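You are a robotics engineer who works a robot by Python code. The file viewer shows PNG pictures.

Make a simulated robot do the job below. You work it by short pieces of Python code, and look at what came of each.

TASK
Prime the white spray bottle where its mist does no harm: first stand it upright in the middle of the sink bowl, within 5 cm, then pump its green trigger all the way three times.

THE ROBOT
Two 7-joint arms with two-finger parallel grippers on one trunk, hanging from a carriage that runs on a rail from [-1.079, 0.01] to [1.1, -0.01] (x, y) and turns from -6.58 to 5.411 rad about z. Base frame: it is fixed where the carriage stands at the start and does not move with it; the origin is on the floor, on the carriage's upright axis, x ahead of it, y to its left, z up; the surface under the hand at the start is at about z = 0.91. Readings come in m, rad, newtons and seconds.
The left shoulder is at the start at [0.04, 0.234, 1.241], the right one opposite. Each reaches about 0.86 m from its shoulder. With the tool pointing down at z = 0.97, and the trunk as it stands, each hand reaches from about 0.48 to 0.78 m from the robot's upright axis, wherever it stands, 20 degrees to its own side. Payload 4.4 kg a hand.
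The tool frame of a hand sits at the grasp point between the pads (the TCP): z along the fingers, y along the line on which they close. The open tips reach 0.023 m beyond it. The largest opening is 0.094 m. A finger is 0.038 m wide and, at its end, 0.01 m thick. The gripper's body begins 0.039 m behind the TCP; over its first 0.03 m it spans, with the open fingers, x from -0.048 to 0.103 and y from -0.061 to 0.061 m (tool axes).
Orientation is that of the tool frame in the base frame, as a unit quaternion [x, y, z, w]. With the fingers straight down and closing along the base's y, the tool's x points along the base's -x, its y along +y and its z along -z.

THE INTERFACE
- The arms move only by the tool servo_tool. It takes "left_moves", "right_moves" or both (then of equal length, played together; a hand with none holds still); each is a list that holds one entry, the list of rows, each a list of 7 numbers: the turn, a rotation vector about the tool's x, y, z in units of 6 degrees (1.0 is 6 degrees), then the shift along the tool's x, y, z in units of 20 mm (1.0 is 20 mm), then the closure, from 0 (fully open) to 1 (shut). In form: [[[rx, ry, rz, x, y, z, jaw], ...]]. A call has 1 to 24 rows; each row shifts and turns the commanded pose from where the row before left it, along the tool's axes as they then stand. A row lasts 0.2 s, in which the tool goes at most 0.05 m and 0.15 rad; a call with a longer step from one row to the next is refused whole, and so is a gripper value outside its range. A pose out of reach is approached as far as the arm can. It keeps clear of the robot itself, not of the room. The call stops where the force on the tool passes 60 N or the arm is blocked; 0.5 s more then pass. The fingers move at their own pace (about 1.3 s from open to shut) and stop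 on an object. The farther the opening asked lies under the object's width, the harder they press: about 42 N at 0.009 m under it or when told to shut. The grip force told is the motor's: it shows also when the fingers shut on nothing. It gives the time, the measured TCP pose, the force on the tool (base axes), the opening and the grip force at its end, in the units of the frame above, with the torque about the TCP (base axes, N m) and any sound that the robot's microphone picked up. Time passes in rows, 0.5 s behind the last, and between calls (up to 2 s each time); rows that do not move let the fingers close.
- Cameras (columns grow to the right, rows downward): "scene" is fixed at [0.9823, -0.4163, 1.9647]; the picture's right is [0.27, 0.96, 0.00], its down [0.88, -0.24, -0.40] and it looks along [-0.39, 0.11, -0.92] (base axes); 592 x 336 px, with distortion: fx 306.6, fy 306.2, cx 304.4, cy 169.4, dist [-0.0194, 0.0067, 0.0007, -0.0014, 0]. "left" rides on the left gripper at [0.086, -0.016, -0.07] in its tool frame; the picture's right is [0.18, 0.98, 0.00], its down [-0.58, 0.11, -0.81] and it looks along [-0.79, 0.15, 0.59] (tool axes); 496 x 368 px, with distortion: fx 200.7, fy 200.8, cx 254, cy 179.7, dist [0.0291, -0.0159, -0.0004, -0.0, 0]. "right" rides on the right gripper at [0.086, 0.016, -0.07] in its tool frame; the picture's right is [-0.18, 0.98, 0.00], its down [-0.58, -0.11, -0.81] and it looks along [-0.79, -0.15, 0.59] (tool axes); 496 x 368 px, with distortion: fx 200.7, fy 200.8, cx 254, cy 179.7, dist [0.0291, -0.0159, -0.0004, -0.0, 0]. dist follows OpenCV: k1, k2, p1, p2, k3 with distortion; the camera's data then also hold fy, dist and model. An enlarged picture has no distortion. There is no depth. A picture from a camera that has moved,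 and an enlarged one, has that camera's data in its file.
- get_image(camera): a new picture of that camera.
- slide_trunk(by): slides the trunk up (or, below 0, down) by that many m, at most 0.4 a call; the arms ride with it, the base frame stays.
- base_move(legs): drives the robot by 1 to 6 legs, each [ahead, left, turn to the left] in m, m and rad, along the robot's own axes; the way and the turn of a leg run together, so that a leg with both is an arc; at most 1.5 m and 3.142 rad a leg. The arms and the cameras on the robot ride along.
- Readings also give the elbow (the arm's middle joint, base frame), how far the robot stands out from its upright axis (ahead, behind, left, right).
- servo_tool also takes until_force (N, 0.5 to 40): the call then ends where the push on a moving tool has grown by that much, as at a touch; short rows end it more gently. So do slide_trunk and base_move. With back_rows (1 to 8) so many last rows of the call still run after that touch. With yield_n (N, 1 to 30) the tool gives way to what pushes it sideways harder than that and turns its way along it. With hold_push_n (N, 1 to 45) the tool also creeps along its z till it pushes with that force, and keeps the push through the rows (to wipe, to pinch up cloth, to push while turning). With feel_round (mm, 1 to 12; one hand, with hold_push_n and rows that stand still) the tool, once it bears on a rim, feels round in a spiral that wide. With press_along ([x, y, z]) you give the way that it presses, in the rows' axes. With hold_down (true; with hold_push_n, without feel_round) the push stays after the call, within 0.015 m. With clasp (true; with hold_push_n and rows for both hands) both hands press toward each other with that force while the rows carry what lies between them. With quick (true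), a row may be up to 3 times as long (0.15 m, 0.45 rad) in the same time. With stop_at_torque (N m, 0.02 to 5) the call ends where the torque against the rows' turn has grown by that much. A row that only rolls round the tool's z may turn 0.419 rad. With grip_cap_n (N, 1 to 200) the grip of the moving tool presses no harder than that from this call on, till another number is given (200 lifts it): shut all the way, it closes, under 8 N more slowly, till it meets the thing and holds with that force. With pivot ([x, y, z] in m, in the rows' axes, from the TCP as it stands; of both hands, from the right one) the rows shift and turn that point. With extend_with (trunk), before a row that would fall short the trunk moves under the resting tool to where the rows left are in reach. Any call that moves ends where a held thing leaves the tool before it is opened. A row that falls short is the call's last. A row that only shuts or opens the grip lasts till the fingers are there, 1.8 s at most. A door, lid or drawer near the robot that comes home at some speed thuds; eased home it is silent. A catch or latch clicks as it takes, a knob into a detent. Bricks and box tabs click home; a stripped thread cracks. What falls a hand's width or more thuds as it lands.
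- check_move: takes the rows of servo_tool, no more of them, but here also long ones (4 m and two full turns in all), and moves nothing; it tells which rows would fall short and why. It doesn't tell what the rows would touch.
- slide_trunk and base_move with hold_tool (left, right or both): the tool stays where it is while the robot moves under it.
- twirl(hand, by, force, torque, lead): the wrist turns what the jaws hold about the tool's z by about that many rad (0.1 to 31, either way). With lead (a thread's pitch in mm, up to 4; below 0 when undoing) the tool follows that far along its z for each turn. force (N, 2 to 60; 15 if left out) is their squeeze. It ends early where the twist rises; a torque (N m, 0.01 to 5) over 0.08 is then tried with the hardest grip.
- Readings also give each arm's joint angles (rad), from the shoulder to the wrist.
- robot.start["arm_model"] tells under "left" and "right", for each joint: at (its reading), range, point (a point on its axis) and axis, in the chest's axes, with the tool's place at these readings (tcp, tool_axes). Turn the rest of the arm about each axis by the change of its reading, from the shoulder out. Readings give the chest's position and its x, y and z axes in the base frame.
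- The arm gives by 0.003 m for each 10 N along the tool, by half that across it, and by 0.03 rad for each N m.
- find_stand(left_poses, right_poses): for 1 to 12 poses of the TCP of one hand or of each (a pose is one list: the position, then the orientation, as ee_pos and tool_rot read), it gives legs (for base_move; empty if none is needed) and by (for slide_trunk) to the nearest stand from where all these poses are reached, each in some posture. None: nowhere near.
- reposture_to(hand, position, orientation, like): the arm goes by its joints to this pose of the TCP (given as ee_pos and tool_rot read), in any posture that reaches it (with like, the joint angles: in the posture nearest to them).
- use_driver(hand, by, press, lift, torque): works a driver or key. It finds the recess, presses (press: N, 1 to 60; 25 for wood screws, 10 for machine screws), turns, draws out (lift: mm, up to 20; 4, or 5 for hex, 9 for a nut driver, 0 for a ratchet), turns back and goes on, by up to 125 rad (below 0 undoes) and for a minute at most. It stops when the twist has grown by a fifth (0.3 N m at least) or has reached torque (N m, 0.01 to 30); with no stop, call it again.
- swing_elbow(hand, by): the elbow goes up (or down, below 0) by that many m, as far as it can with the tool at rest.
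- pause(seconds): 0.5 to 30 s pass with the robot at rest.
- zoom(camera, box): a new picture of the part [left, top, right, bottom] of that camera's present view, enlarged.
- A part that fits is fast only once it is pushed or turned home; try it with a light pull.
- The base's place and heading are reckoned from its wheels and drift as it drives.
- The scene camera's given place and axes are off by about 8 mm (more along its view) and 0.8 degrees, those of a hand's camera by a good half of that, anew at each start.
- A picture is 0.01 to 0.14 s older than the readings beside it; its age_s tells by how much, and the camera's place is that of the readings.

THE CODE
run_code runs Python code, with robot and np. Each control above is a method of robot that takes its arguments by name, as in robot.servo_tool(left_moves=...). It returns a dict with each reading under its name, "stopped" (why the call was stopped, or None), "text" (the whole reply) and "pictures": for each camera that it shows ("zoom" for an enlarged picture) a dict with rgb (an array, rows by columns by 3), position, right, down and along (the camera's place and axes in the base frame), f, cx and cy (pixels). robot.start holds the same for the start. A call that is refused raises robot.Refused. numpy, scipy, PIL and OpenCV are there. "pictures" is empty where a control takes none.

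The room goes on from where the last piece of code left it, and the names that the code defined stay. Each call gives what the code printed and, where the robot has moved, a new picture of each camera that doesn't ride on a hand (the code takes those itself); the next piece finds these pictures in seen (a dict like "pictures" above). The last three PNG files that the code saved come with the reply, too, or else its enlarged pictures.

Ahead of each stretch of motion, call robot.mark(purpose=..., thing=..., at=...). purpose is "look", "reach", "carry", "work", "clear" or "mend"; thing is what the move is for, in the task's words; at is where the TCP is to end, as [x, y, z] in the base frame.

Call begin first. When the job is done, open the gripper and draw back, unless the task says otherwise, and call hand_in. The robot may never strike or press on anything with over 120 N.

Request:
begin()

```text
The code runs in /workdir/runs/start0.
t: 0.0
left_ee_pos: [0.4403, -0.0841, 1.1882]
left_tool_rot: [0.0, 1.0, 0.0, -0.001]
left_force: [0.5, 0.4, -0.4]
left_torque: [0.02, -0.03, 0.01]
left_finger_gap: 0.0942
left_grip_force: 0.0
left_joint angles: [1.461, 0.017, -1.134, 1.646, 1.484, -2.011, 1.587]
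left_elbow: [0.4137, 0.2116, 1.2142]
right_ee_pos: [0.3057, -0.3282, 1.1789]
right_tool_rot: [0.001, 1.0, 0.0, 0.0]
right_force: [0.0, -0.4, 0.6]
right_torque: [0.0, -0.01, -0.01]
right_finger_gap: 0.0942
right_grip_force: 0.0
right_joint angles: [1.018, 1.255, -0.545, 2.452, -1.281, 2.011, -1.965]
right_elbow: [0.1673, -0.5833, 1.1945]
trunk travel left (down, up): [-0.378, 0.392]
robot x, y, heading: [0.0014, -0.0006, 0.0]
stands out: [0.499, 0.094, 0.303, 0.664]
chest position: [-0.0003, -0.0001, 1.2406]
chest axes: [[1.0, 0.0, 0.0], [0.0, 1.0, 0.0], [0.0, 0.0, 1.0]]
at 0 s; pictures: scene
```

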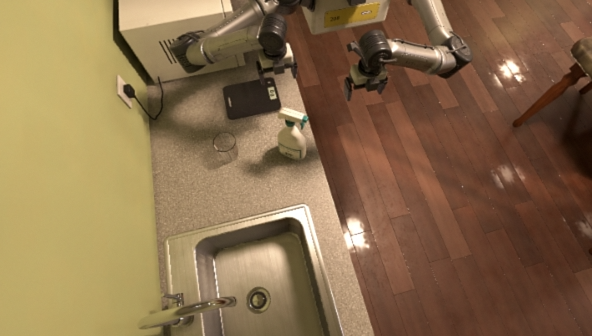

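```python
from PIL import Image
import cv2
print(robot.start.keys())
for k,v in robot.start.items():
    if k not in ('pictures','text'): print(k,v)
def save(p,name,scale=1):
    im=Image.fromarray(p['rgb'])
    if scale!=1: im=im.resize((int(im.width*scale),int(im.height*scale)),Image.LANCZOS)
    im.save(name)
def info(p): print({k:(v if k!='rgb' else v.shape) for k,v in p.items()})
s=robot.get_image(camera='scene')['pictures']['scene']; info(s); save(s,'s.png',2.5)
l=robot.get_image(camera='left')['pictures']['left']; info(l); save(l,'l.png',2)
r=robot.get_image(camera='right')['pictures']['right']; info(r); save(r,'r.png',2)
```

```text
dict_keys(['stopped', 'text', 't', 'left_ee_pos', 'left_tool_rot', 'left_force', 'left_torque', 'left_finger_gap', 'left_grip_force', 'left_joint angles', 'left_elbow', 'right_ee_pos', 'right_tool_rot', 'right_force', 'right_torque', 'right_finger_gap', 'right_grip_force', 'right_joint angles', 'right_elbow', 'trunk travel left (down, up)', 'robot x, y, heading', 'stands out', 'chest position', 'chest axes', 'pictures', 'arm_model'])
stopped None
t 0.0
left_ee_pos [0.4403, -0.0841, 1.1882]
left_tool_rot [0.0, 1.0, 0.0, -0.001]
left_force [0.5, 0.4, -0.4]
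left_torque [0.02, -0.03, 0.01]
left_finger_gap 0.0942
left_grip_force 0.0
left_joint angles [1.461, 0.017, -1.134, 1.646, 1.484, -2.011, 1.587]
left_elbow [0.4137, 0.2116, 1.2142]
right_ee_pos [0.3057, -0.3282, 1.1789]
right_tool_rot [0.001, 1.0, 0.0, 0.0]
right_force [0.0, -0.4, 0.6]
right_torque [0.0, -0.01, -0.01]
right_finger_gap 0.0942
right_grip_force 0.0
right_joint angles [1.018, 1.255, -0.545, 2.452, -1.281, 2.011, -1.965]
right_elbow [0.1673, -0.5833, 1.1945]
trunk travel left (down, up) [-0.378, 0.392]
robot x, y, heading [0.0014, -0.0006, 0.0]
stands out [0.499, 0.094, 0.303, 0.664]
chest position [-0.0003, -0.0001, 1.2406]
chest axes [[1.0, 0.0, 0.0], [0.0, 1.0, 0.0], [0.0, 0.0, 1.0]]
arm_model {'left': {'at': [1.46014, 0.0171, -1.13481, 1.64654, 1.48405, -2.0101, 1.58563], 'range': [[-1.15192, 2.96706], [-0.40143, 2.56563], [-2.56563, 2.56563], [0.03491, 2.51327], [-2.86234, 2.86234], [-2.00713, 2.00713], [-3.00197, 3.00197]], 'point': [[0.04, 0.1614, 0.0], [0.04, 0.2344, 0.0], [0.1516, 0.2363, -0.0124], [0.4141, 0.2124, -0.0283], [0.4438, 0.1165, 0.0136], [0.4409, -0.0838, 0.1077], [0.4409, -0.0838, 0.0527]], 'axis': [[0.0, -1.0, 0.0], [0.1105, 0.0, 0.9939], [-0.9937, -0.017, 0.1105], [-0.093, -0.4223, -0.9017], [0.0134, 0.905, -0.4252], [-0.9999, 0.0148, 0.0], [0.0, 0.0, 1.0]], 'slides': [False, False, False, False, False, False, False], 'tcp': [0.4409, -0.0838, -0.0543], 'tool_axes': [[-1.0, 0.0, 0.0], [0.0, 1.0, 0.0], [0.0, 0.0, -1.0]]}, 'right': {'at': [1.01805, 1.25472, -0.54384, 2.45184, -1.28072, 2.00992, -1.96559], 'range': [[-1.15192, 2.96706], [-0.40143, 2.56563], [-2.56563, 2.56563], [0.03491, 2.51327], [-2.86234, 2.86234], [-2.00713, 2.00713], [-3.00197, 3.00197]], 'point': [[0.04, -0.1614, 0.0], [0.04, -0.2343, 0.0], [0.0697, -0.3411, -0.0183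], [0.1662, -0.5853, -0.0464], [0.2287, -0.5133, 0.006], [0.3057, -0.3283, 0.1], [0.3057, -0.3284, 0.045]], 'axis': [[0.0, -1.0, 0.0], [-0.525, 0.0, -0.8511], [0.2645, -0.9505, -0.1632], [-0.4206, -0.266, 0.8674], [0.3482, 0.8355, 0.425], [-0.9231, 0.3847, 0.0001], [-0.0001, -0.0002, -1.0]], 'slides': [False, False, False, False, False, False, False], 'tcp': [0.3057, -0.3284, -0.062], 'tool_axes': [[-1.0, 0.0001, 0.0001], [0.0001, 1.0, -0.0002], [-0.0001, -0.0002, -1.0]]}}
{'position': array([ 0.9823, -0.4163,  1.9647]), 'right': array([0.2652, 0.9642, 0.    ]), 'down': array([ 0.883 , -0.2428, -0.4018]), 'along': array([-0.3874,  0.1065, -0.9157]), 'f': 306.6, 'cx': 304.4, 'cy': 169.4, 'fy': 306.2, 'dist': array([-0.0194,  0.0067,  0.0007, -0.0014,  0.    ]), 'model': 'radial', 'age_s': 0.086, 'rgb': (336, 592, 3)}
{'position': array([ 0.3553, -0.0993,  1.2576]), 'right': array([-1.846e-01,  9.828e-01, -6.000e-04]), 'down': array([0.5798, 0.1094, 0.8074]), 'along': array([ 0.7936,  0.1488, -0.59  ]), 'f': 200.7, 'cx': 254.0, 'cy': 179.7, 'fy': 200.8, 'dist': array([ 0.0291, -0.0159, -0.0004, -0.    ,  0.    ]), 'model': 'radial', 'age_s': 0.047, 'rgb': (368, 496, 3)}
{'position': array([ 0.218 , -0.3114,  1.2471]), 'right': array([1.852e-01, 9.827e-01, 3.000e-04]), 'down': array([ 0.581 , -0.1097,  0.8064]), 'along': array([ 0.7925, -0.1492, -0.5913]), 'f': 200.7, 'cx': 254.0, 'cy': 179.7, 'fy': 200.8, 'dist': array([ 0.0291, -0.0159, -0.0004, -0.    ,  0.    ]), 'model': 'radial', 'age_s': 0.039, 'rgb': (368, 496, 3)}
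at 0 s; pictures: s.png, l.png, r.png
```

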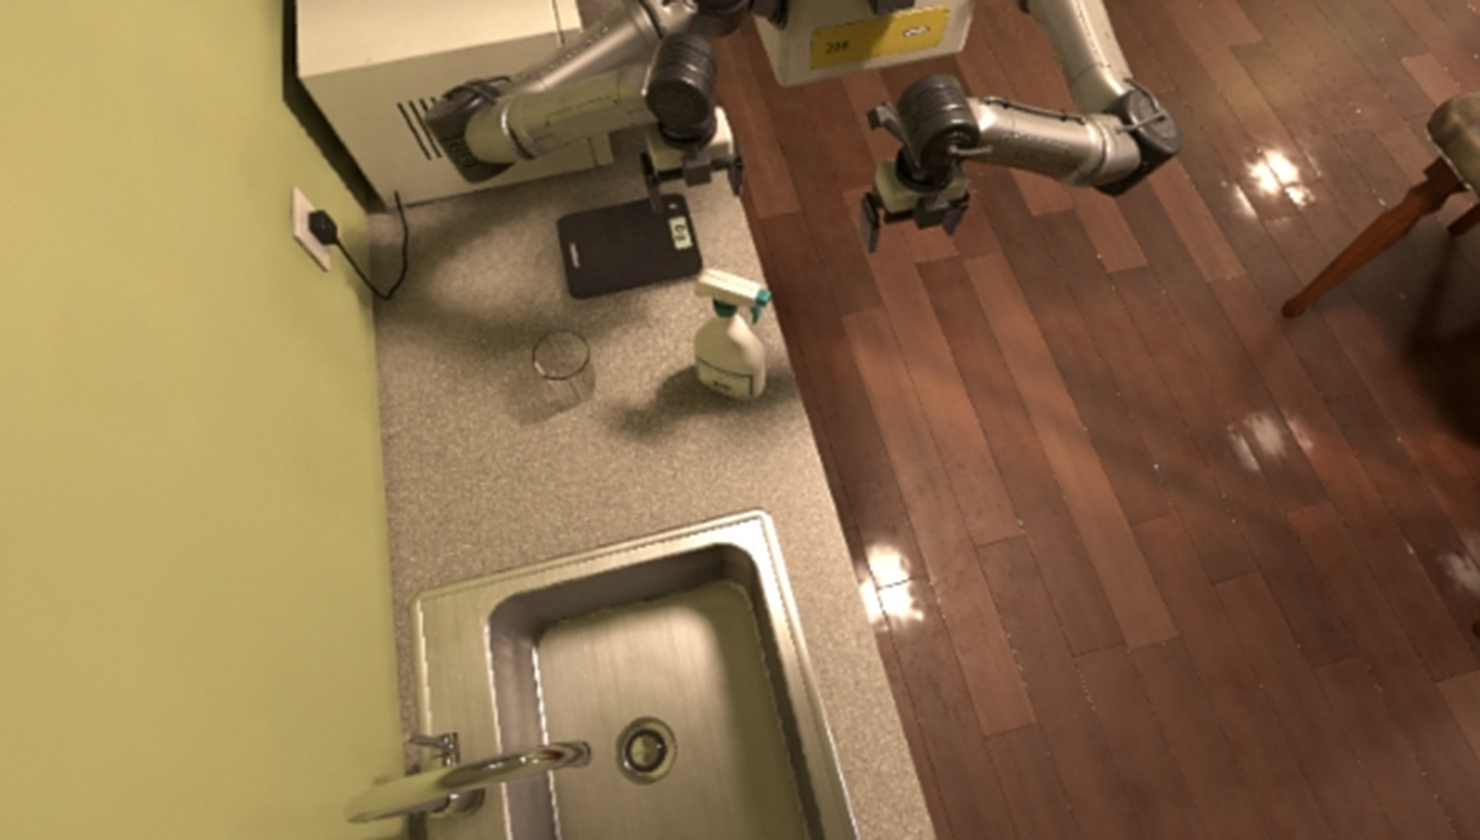

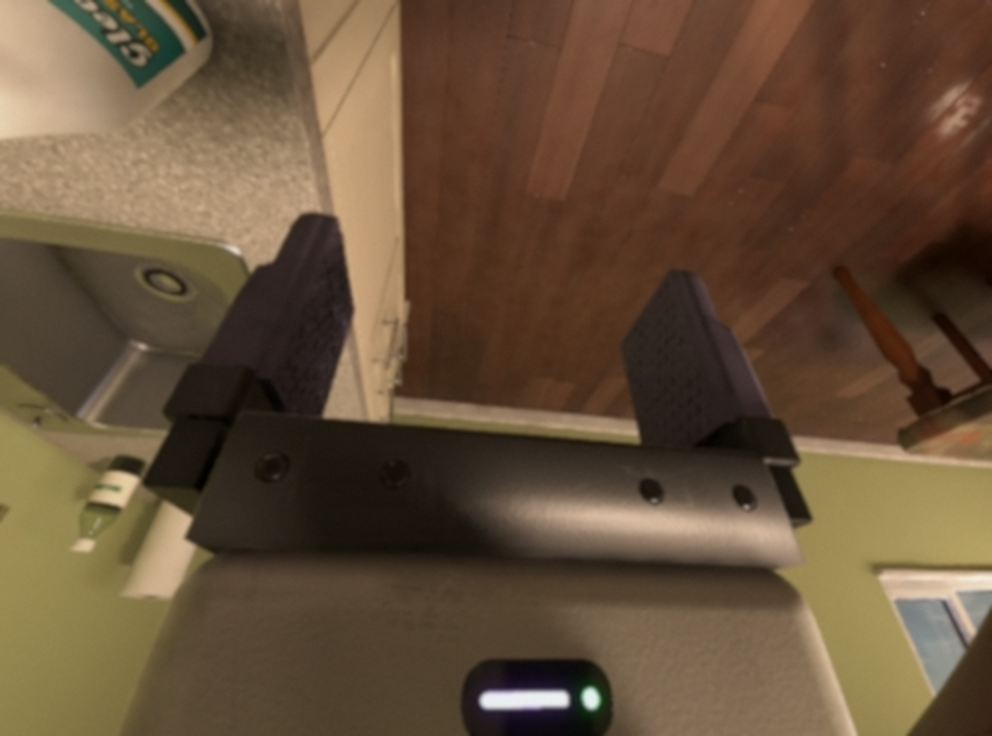

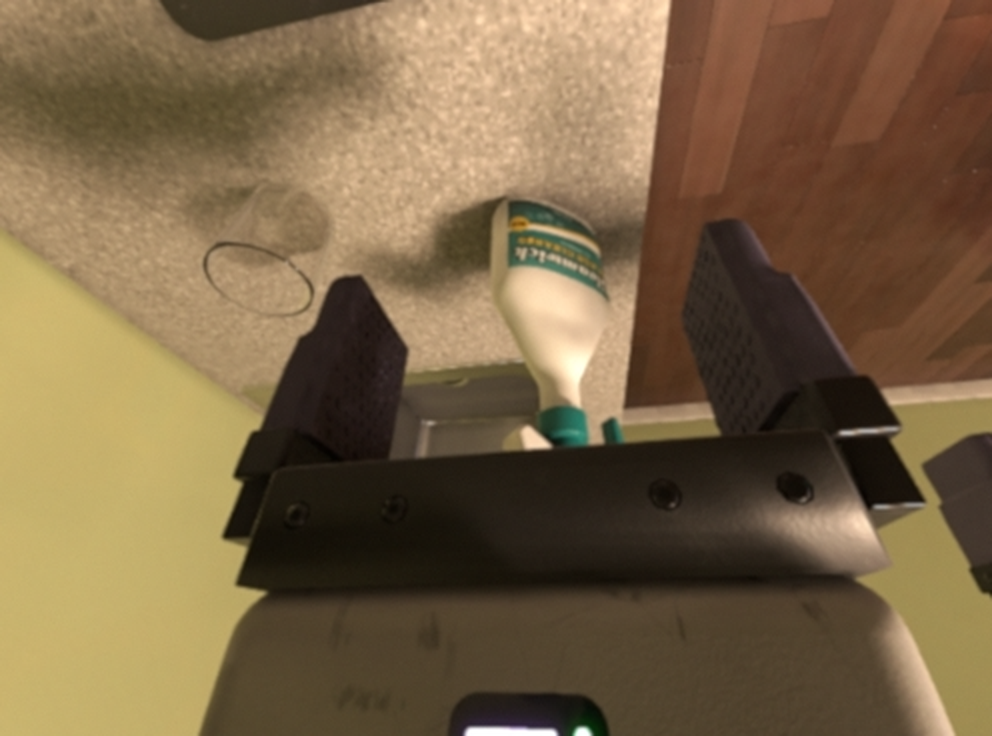

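```python
z1=robot.zoom(camera='scene',box=[252,96,332,166])['pictures']['zoom']; info(z1); save(z1,'z1.png',2)
z2=robot.zoom(camera='scene',box=[130,190,380,336])['pictures']['zoom']; info(z2); save(z2,'z2.png',2)
z3=robot.zoom(camera='right',box=[205,85,355,235])['pictures']['zoom']; info(z3); save(z3,'z3.png',2)
```

```text
{'position': array([ 0.9823, -0.4163,  1.9647]), 'right': array([0.2652, 0.9642, 0.    ]), 'down': array([ 0.883 , -0.2428, -0.4018]), 'along': array([-0.3874,  0.1065, -0.9157]), 'f': 1461.9, 'cx': 354.9, 'cy': 350.9, 'age_s': 0.086, 'rgb': (335, 592, 3)}
{'position': array([ 0.9823, -0.4163,  1.9647]), 'right': array([0.2652, 0.9642, 0.    ]), 'down': array([ 0.883 , -0.2428, -0.4018]), 'along': array([-0.3874,  0.1065, -0.9157]), 'f': 696.8, 'cx': 408.6, 'cy': -47.0, 'age_s': 0.086, 'rgb': (335, 592, 3)}
{'position': array([ 0.218 , -0.3114,  1.2471]), 'right': array([1.852e-01, 9.827e-01, 3.000e-04]), 'down': array([ 0.581 , -0.1097,  0.8064]), 'along': array([ 0.7925, -0.1492, -0.5913]), 'f': 496.2, 'cx': 184.4, 'cy': 232.4, 'age_s': 0.039, 'rgb': (369, 496, 3)}
at 0 s; pictures: z1.png, z2.png, z3.png
```

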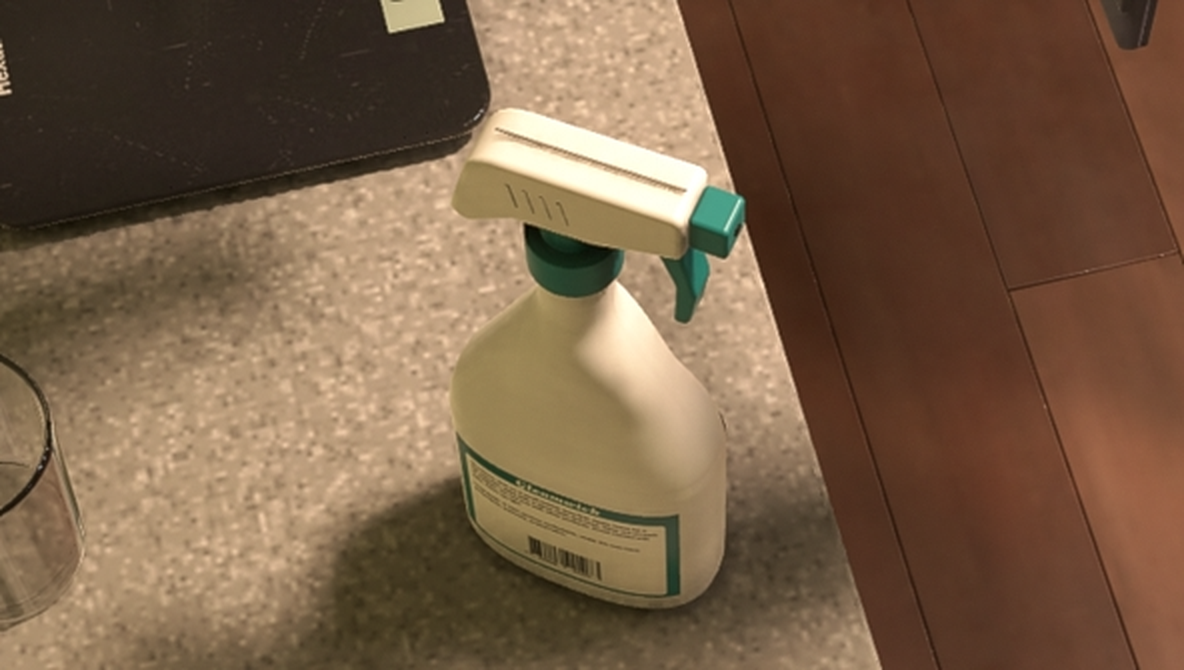

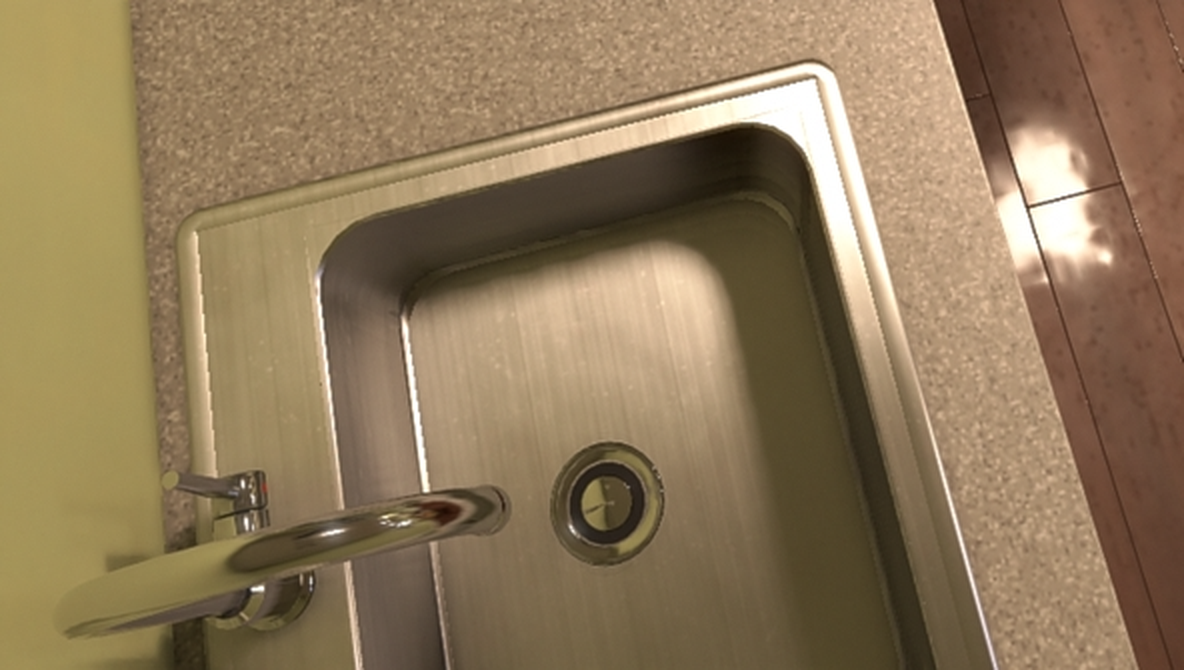

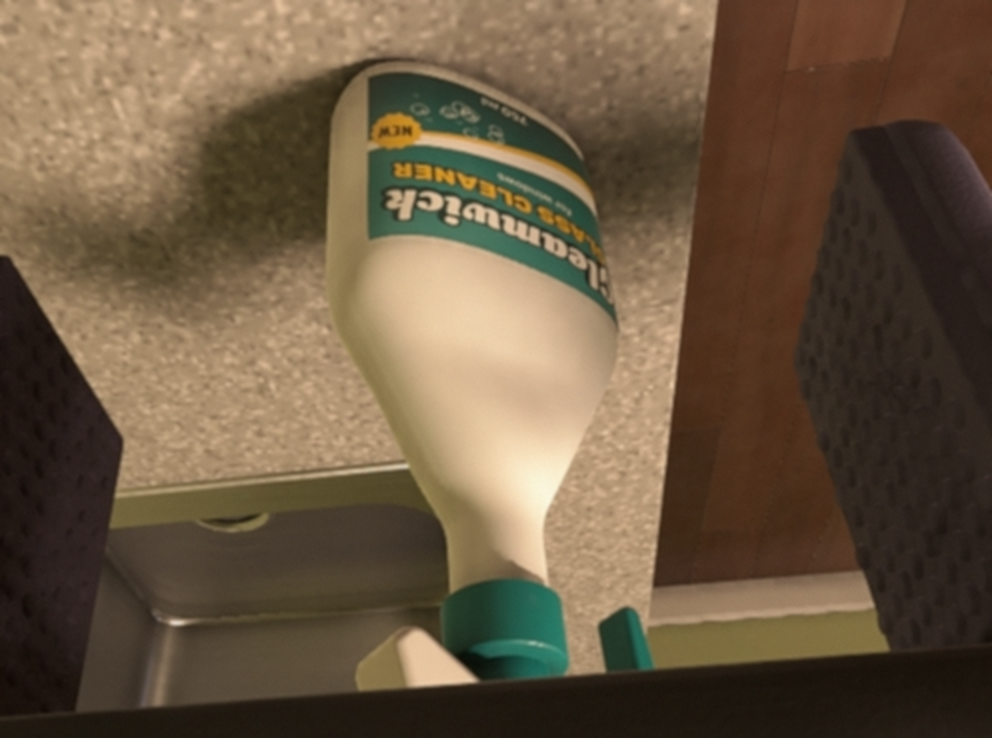

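```python
from scipy.spatial.transform import Rotation as Rot
np.set_printoptions(precision=4,suppress=True)
def ray(p,u,v,scale=1):
    u=(u+0.5)/scale-0.5; v=(v+0.5)/scale-0.5
    fx=p['f']; fy=p.get('fy',fx)
    if 'dist' in p:
        K=np.array([[fx,0,p['cx']],[0,fy,p['cy']],[0,0,1]])
        x,y=cv2.undistortPoints(np.array([[[u,v]]],float),K,np.array(p['dist'],float))[0,0]
    else: x,y=(u-p['cx'])/fx,(v-p['cy'])/fy
    d=p['along']+x*p['right']+y*p['down']
    return np.array(p['position']),d/np.linalg.norm(d)
def onz(p,u,v,z,scale=1):
    o,d=ray(p,u,v,scale); return o+d*(z-o[2])/d[2]
def tri(*rays):
    A=np.zeros((3,3));b=np.zeros(3)
    for o,d in rays:
        M=np.eye(3)-np.outer(d,d);A+=M;b+=M@o
    X=np.linalg.solve(A,b)
    return X,[round(float(np.linalg.norm(np.cross(X-o,d))),4) for o,d in rays]
def proj(p,X,scale=1):
    X=np.atleast_2d(np.array(X,float))-p['position']
    c=np.stack([X@p['right'],X@p['down'],X@p['along']],1)
    fx=p['f']; fy=p.get('fy',fx)
    K=np.array([[fx,0,p['cx']],[0,fy,p['cy']],[0,0,1]])
    uv=cv2.projectPoints(c,np.zeros(3),np.zeros(3),K,np.array(p.get('dist',np.zeros(5)),float))[0][:,0]
    return (uv+0.5)*scale-0.5
print('trigger tip',tri(ray(z1,683,320,2),ray(z3,620,612,2)))
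print('collar bottom centre', tri(ray(z1,573,265,2),ray(z3,502,604,2)))
print('collar top centre', tri(ray(z1,574,235,2),ray(z3,506,655,2)))
print('rear head bottom', tri(ray(z1,460,195,2),ray(z3,385,645,2)))
print('drain',tri(ray(z2,607,503,2),ray(l,165,282,2)), tri(ray(z2,607,503,2),ray(z3,232,513,2)))
print('sink corner',tri(ray(z2,826,66,2),ray(l,238,248,2)))
for n,uv in dict(c1=(826,66),c2=(185,215),e=(985,660),in1=(770,125),in2=(360,218),inL=(322,275),inL2=(358,660),inR=(812,180),inR2=(940,660),edge1=(935,0),edge2=(1135,665)).items(): print(n,onz(z2,*uv,0.91,2))
print('base',onz(z1,670,608,0.91,2),onz(z1,480,535,0.91,2),onz(z3,390,62,0.91,2),onz(z3,580,145,0.91,2))
print('glass',tri(ray(s,561,354,2.5),ray(r,259,279,2)))
z4=robot.zoom(camera='scene',box=[272,102,316,136])['pictures']['zoom']; info(z4); save(z4,'z4.png',2)
z5=robot.zoom(camera='left',box=[0,90,170,260])['pictures']['zoom']; info(z5); save(z5,'z5.png',2)
```

```text
trigger tip (array([ 0.483 , -0.2881,  1.1119]), [0.0005, 0.0005])
collar bottom centre (array([ 0.457 , -0.3201,  1.1198]), [0.0001, 0.0001])
collar top centre (array([ 0.4555, -0.3194,  1.1354]), [0.0009, 0.0009])
rear head bottom (array([ 0.4337, -0.3501,  1.1404]), [0.0019, 0.0019])
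drain (array([ 0.9266, -0.5767,  0.7512]), [0.0008, 0.0008]) (array([ 0.9278, -0.5734,  0.7535]), [0.0025, 0.0025])
sink corner (array([ 0.6723, -0.3242,  0.9175]), [0.0002, 0.0002])
c1 [ 0.67   -0.3237  0.91  ]
c2 [ 0.6544 -0.8205  0.91  ]
e [ 1.0957 -0.3316  0.91  ]
in1 [ 0.7042 -0.3781  0.91  ]
in2 [ 0.6916 -0.6937  0.91  ]
inL [ 0.7261 -0.7266  0.91  ]
inL2 [ 0.9847 -0.7355  0.91  ]
inR [ 0.7541 -0.3581  0.91  ]
inR2 [ 1.0878 -0.3606  0.91  ]
edge1 [ 0.6401 -0.2246  0.91  ]
edge2 [ 1.1251 -0.236   0.91  ]
base [ 0.4921 -0.2983  0.91  ] [ 0.4402 -0.3638  0.91  ] [ 0.4235 -0.3423  0.91  ] [ 0.4731 -0.2739  0.91  ]
glass (array([ 0.3976, -0.549 ,  1.0064]), [0.0028, 0.0028])
{'position': array([ 0.9823, -0.4163,  1.9647]), 'right': array([0.2652, 0.9642, 0.    ]), 'down': array([ 0.883 , -0.2428, -0.4018]), 'along': array([-0.3874,  0.1065, -0.9157]), 'f': 3006.3, 'cx': 397.8, 'cy': 662.5, 'age_s': 0.086, 'rgb': (335, 592, 3)}
{'position': array([ 0.3553, -0.0993,  1.2576]), 'right': array([-0.1846,  0.9828, -0.0006]), 'down': array([0.5798, 0.1094, 0.8074]), 'along': array([ 0.7936,  0.1488, -0.59  ]), 'f': 436.5, 'cx': 579.0, 'cy': 194.2, 'age_s': 0.047, 'rgb': (369, 496, 3)}
at 0 s; pictures: z4.png, z5.png
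```

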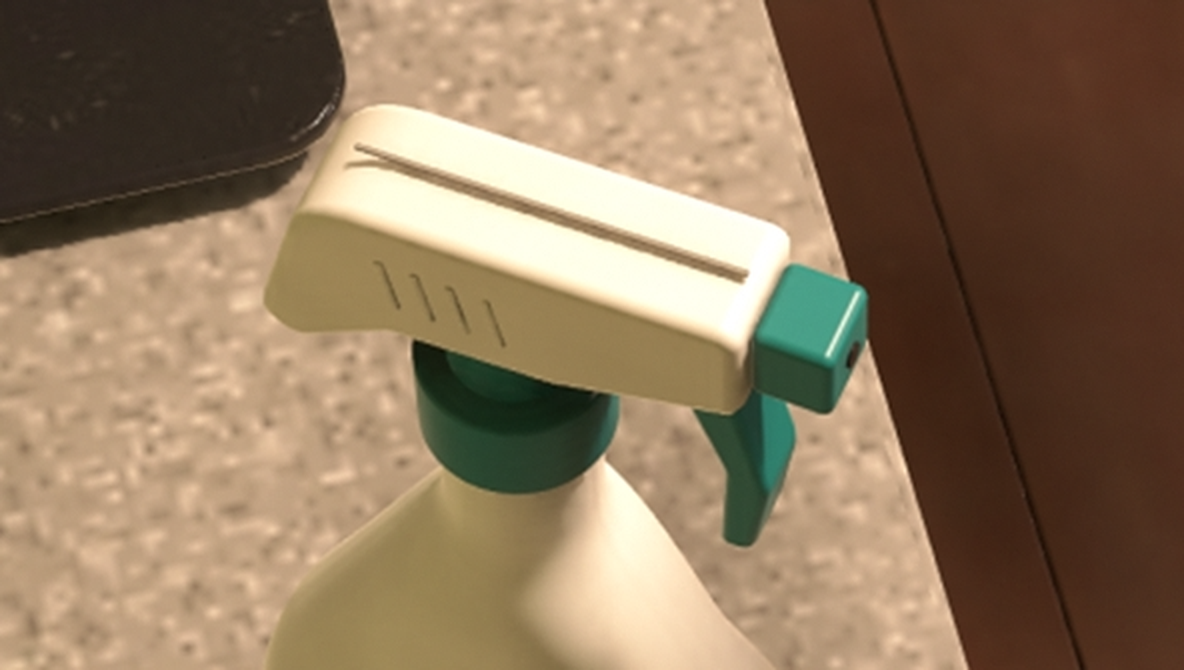

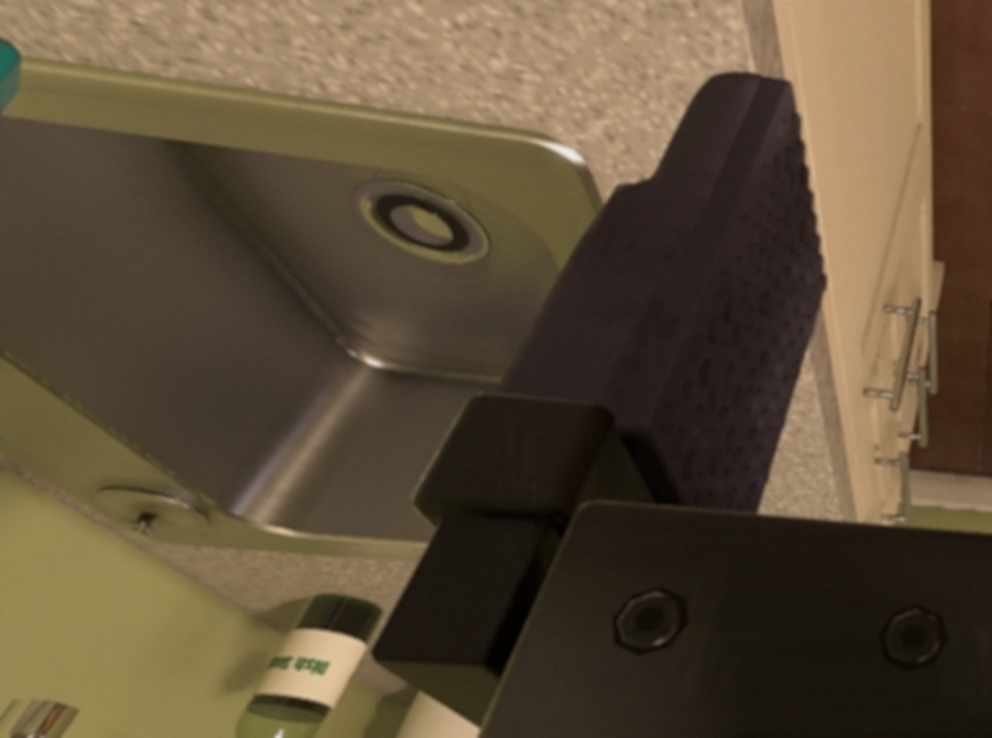

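```python
z6=robot.zoom(camera='left',box=[0,200,110,310])['pictures']['zoom']; info(z6); save(z6,'z6.png',2)
z7=robot.zoom(camera='scene',box=[130,270,290,336])['pictures']['zoom']; info(z7); save(z7,'z7.png',2)
z8=robot.zoom(camera='scene',box=[232,280,286,320])['pictures']['zoom']; info(z8); save(z8,'z8.png',2)
print('spout',tri(ray(z2,492,510,2),ray(z5,42,705,2)))
for n,uv in dict(far1=(300,531),far2=(410,541),back1=(10,358),back2=(190,490),near1=(20,120),near2=(400,166)).items(): print(n,onz(z5,*uv,0.914,2))
for n,uv in dict(far1=(400,370),far2=(490,379),back1=(200,180),back2=(320,320)).items(): print('floor',n,onz(z5,*uv,0.757,2))
for n,uv in dict(near1=(480,262),near2=(700,200),back1=(408,340),back2=(440,650),fr1=(812,280),fr2=(895,650)).items(): print('floor s',n,onz(z2,*uv,0.757,2))
for n,uv in dict(near1=(420,203),near2=(700,133),back1=(322,320),back2=(356,650),fr1=(818,200),fr2=(937,650)).items(): print('rim s',n,onz(z2,*uv,0.914,2))
# pad outline in the tool frame (right hand, finger at +y)
st=robot.start
Rr=Rot.from_quat(st['right_tool_rot']).as_matrix(); pr=np.array(st['right_ee_pos'])
for uv in [(706,225),(683,318),(722,434),(762,425),(788,392),(735,275)]:
    o,d=ray(r,*uv,2); o=Rr.T@(o-pr); d=Rr.T@d
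    print(uv,o+d*(0.047-o[1])/d[1])
for uv in [(360,277),(408,352),(390,455),(340,455),(345,350)]:
    o,d=ray(r,*uv,2); o=Rr.T@(o-pr); d=Rr.T@d
    print(uv,o+d*(-0.047-o[1])/d[1])
```

```text
{'position': array([ 0.3553, -0.0993,  1.2576]), 'right': array([-0.1846,  0.9828, -0.0006]), 'down': array([0.5798, 0.1094, 0.8074]), 'along': array([ 0.7936,  0.1488, -0.59  ]), 'f': 664.6, 'cx': 881.6, 'cy': -66.6, 'age_s': 0.047, 'rgb': (369, 496, 3)}
{'position': array([ 0.9823, -0.4163,  1.9647]), 'right': array([0.2652, 0.9642, 0.    ]), 'down': array([ 0.883 , -0.2428, -0.4018]), 'along': array([-0.3874,  0.1065, -0.9157]), 'f': 1126.9, 'cx': 644.6, 'cy': -306.5, 'age_s': 0.086, 'rgb': (335, 592, 3)}
{'position': array([ 0.9823, -0.4163,  1.9647]), 'right': array([0.2652, 0.9642, 0.    ]), 'down': array([ 0.883 , -0.2428, -0.4018]), 'along': array([-0.3874,  0.1065, -0.9157]), 'f': 2538.5, 'cx': 672.2, 'cy': -918.5, 'age_s': 0.086, 'rgb': (335, 592, 3)}
spout (array([ 0.9292, -0.5915,  1.1201]), [0.0019, 0.0019])
far1 [ 1.1577 -0.6994  0.914 ]
far2 [ 1.1614 -0.6159  0.914 ]
back1 [ 0.9203 -0.7378  0.914 ]
back2 [ 1.0937 -0.743   0.914 ]
near1 [ 0.7062 -0.5777  0.914 ]
near2 [ 0.7034 -0.4159  0.914 ]
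floor far1 [ 1.1318 -0.6828  0.757 ]
floor far2 [ 1.1316 -0.6052  0.757 ]
floor back1 [ 0.9039 -0.7111  0.757 ]
floor back2 [ 1.0644 -0.7154  0.757 ]
floor s near1 [ 0.7137 -0.6406  0.757 ]
floor s near2 [ 0.7121 -0.4478  0.757 ]
floor s back1 [ 0.761  -0.7093  0.757 ]
floor s back2 [ 0.9949 -0.7202  0.757 ]
floor s fr1 [ 0.8031 -0.3721  0.757 ]
floor s fr2 [ 1.0875 -0.3838  0.757 ]
rim s near1 [ 0.6935 -0.6475  0.914 ]
rim s near2 [ 0.6971 -0.4317  0.914 ]
rim s back1 [ 0.7592 -0.7295  0.914 ]
rim s back2 [ 0.9784 -0.7347  0.914 ]
rim s fr1 [ 0.7708 -0.3579  0.914 ]
rim s fr2 [ 1.0812 -0.361   0.914 ]
(706, 225) [0.0309 0.047  0.0027]
(683, 318) [0.0024 0.047  0.0028]
(722, 434) [ 0.0017  0.047  -0.0299]
(762, 425) [ 0.0202  0.047  -0.0371]
(788, 392) [ 0.0315  0.047  -0.0375]
(735, 275) [ 0.0325  0.047  -0.0139]
(360, 277) [ 0.0086 -0.047   0.0306]
(408, 352) [-0.0319 -0.047   0.0306]
(390, 455) [-0.0328 -0.047  -0.013 ]
(340, 455) [-0.0053 -0.047  -0.0244]
(345, 350) [ 0.0053 -0.047   0.0033]
at 0 s; pictures: z6.png, z7.png, z8.png
```

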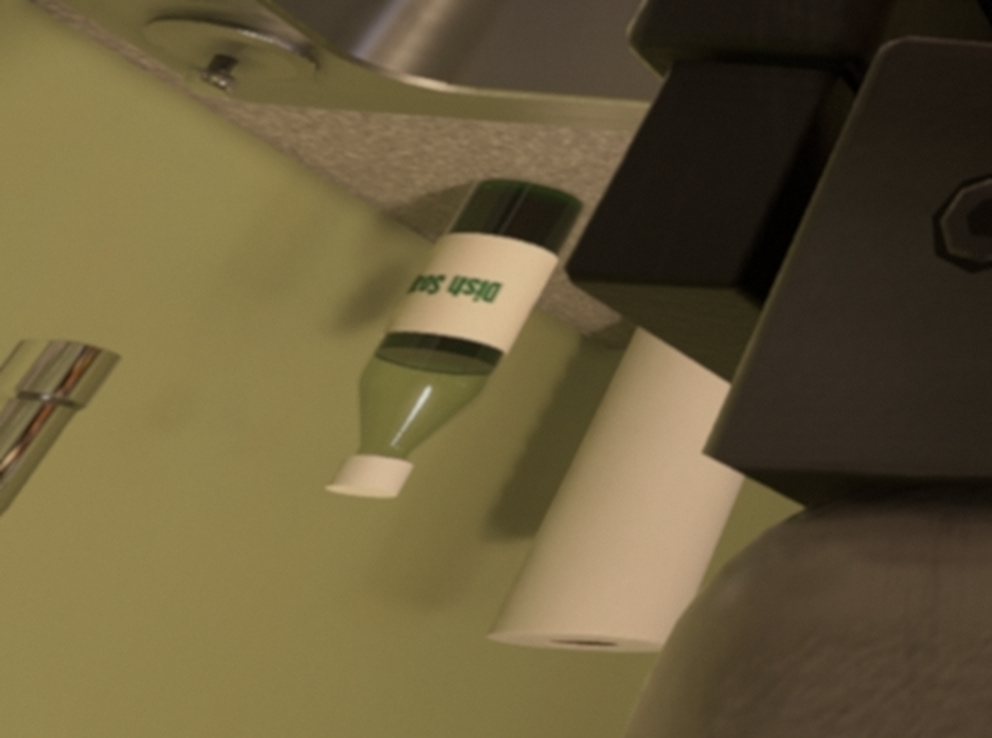

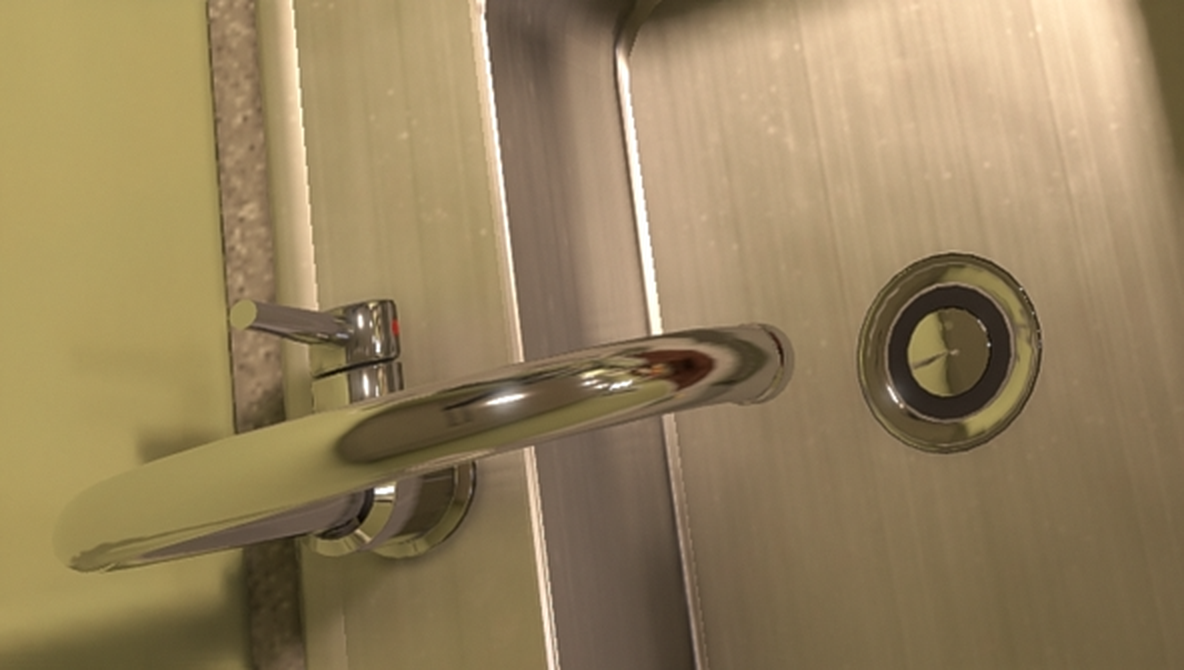

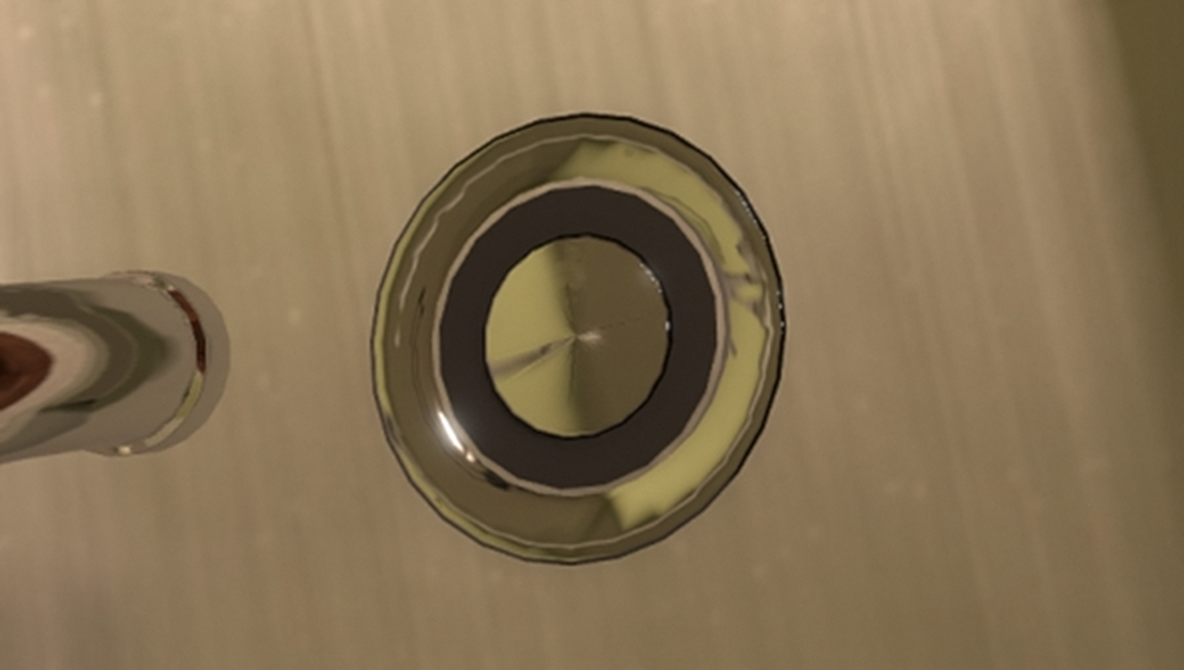

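```python
zr=robot.zoom(camera='right',box=[100,80,470,310])['pictures']['zoom']; info(zr); save(zr,'zr.png',3)
zl=robot.zoom(camera='left',box=[55,80,425,310])['pictures']['zoom']; info(zl); save(zl,'zl.png',3)
def gam(p,name,scale,g=0.55):
    a=(255*(p['rgb']/255.)**g).astype(np.uint8); save({'rgb':a},name,scale)
gam(zr,'zr.png',3); gam(zl,'zl.png',3)
zb=robot.zoom(camera='left',box=[0,0,150,130])['pictures']['zoom']; info(zb); save(zb,'zb.png',2)
```

```text
{'position': array([ 0.218 , -0.3114,  1.2471]), 'right': array([0.1852, 0.9827, 0.0003]), 'down': array([ 0.581 , -0.1097,  0.8064]), 'along': array([ 0.7925, -0.1492, -0.5913]), 'f': 271.4, 'cx': 205.7, 'cy': 163.6, 'age_s': 0.039, 'rgb': (369, 496, 3)}
{'position': array([ 0.3553, -0.0993,  1.2576]), 'right': array([-0.1846,  0.9828, -0.0006]), 'down': array([0.5798, 0.1094, 0.8074]), 'along': array([ 0.7936,  0.1488, -0.59  ]), 'f': 272.0, 'cx': 267.0, 'cy': 163.8, 'age_s': 0.047, 'rgb': (369, 496, 3)}
{'position': array([ 0.3553, -0.0993,  1.2576]), 'right': array([-0.1846,  0.9828, -0.0006]), 'down': array([0.5798, 0.1094, 0.8074]), 'along': array([ 0.7936,  0.1488, -0.59  ]), 'f': 545.8, 'cx': 724.1, 'cy': 501.7, 'age_s': 0.047, 'rgb': (369, 496, 3)}
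at 0 s; pictures: zr.png, zl.png, zb.png
```

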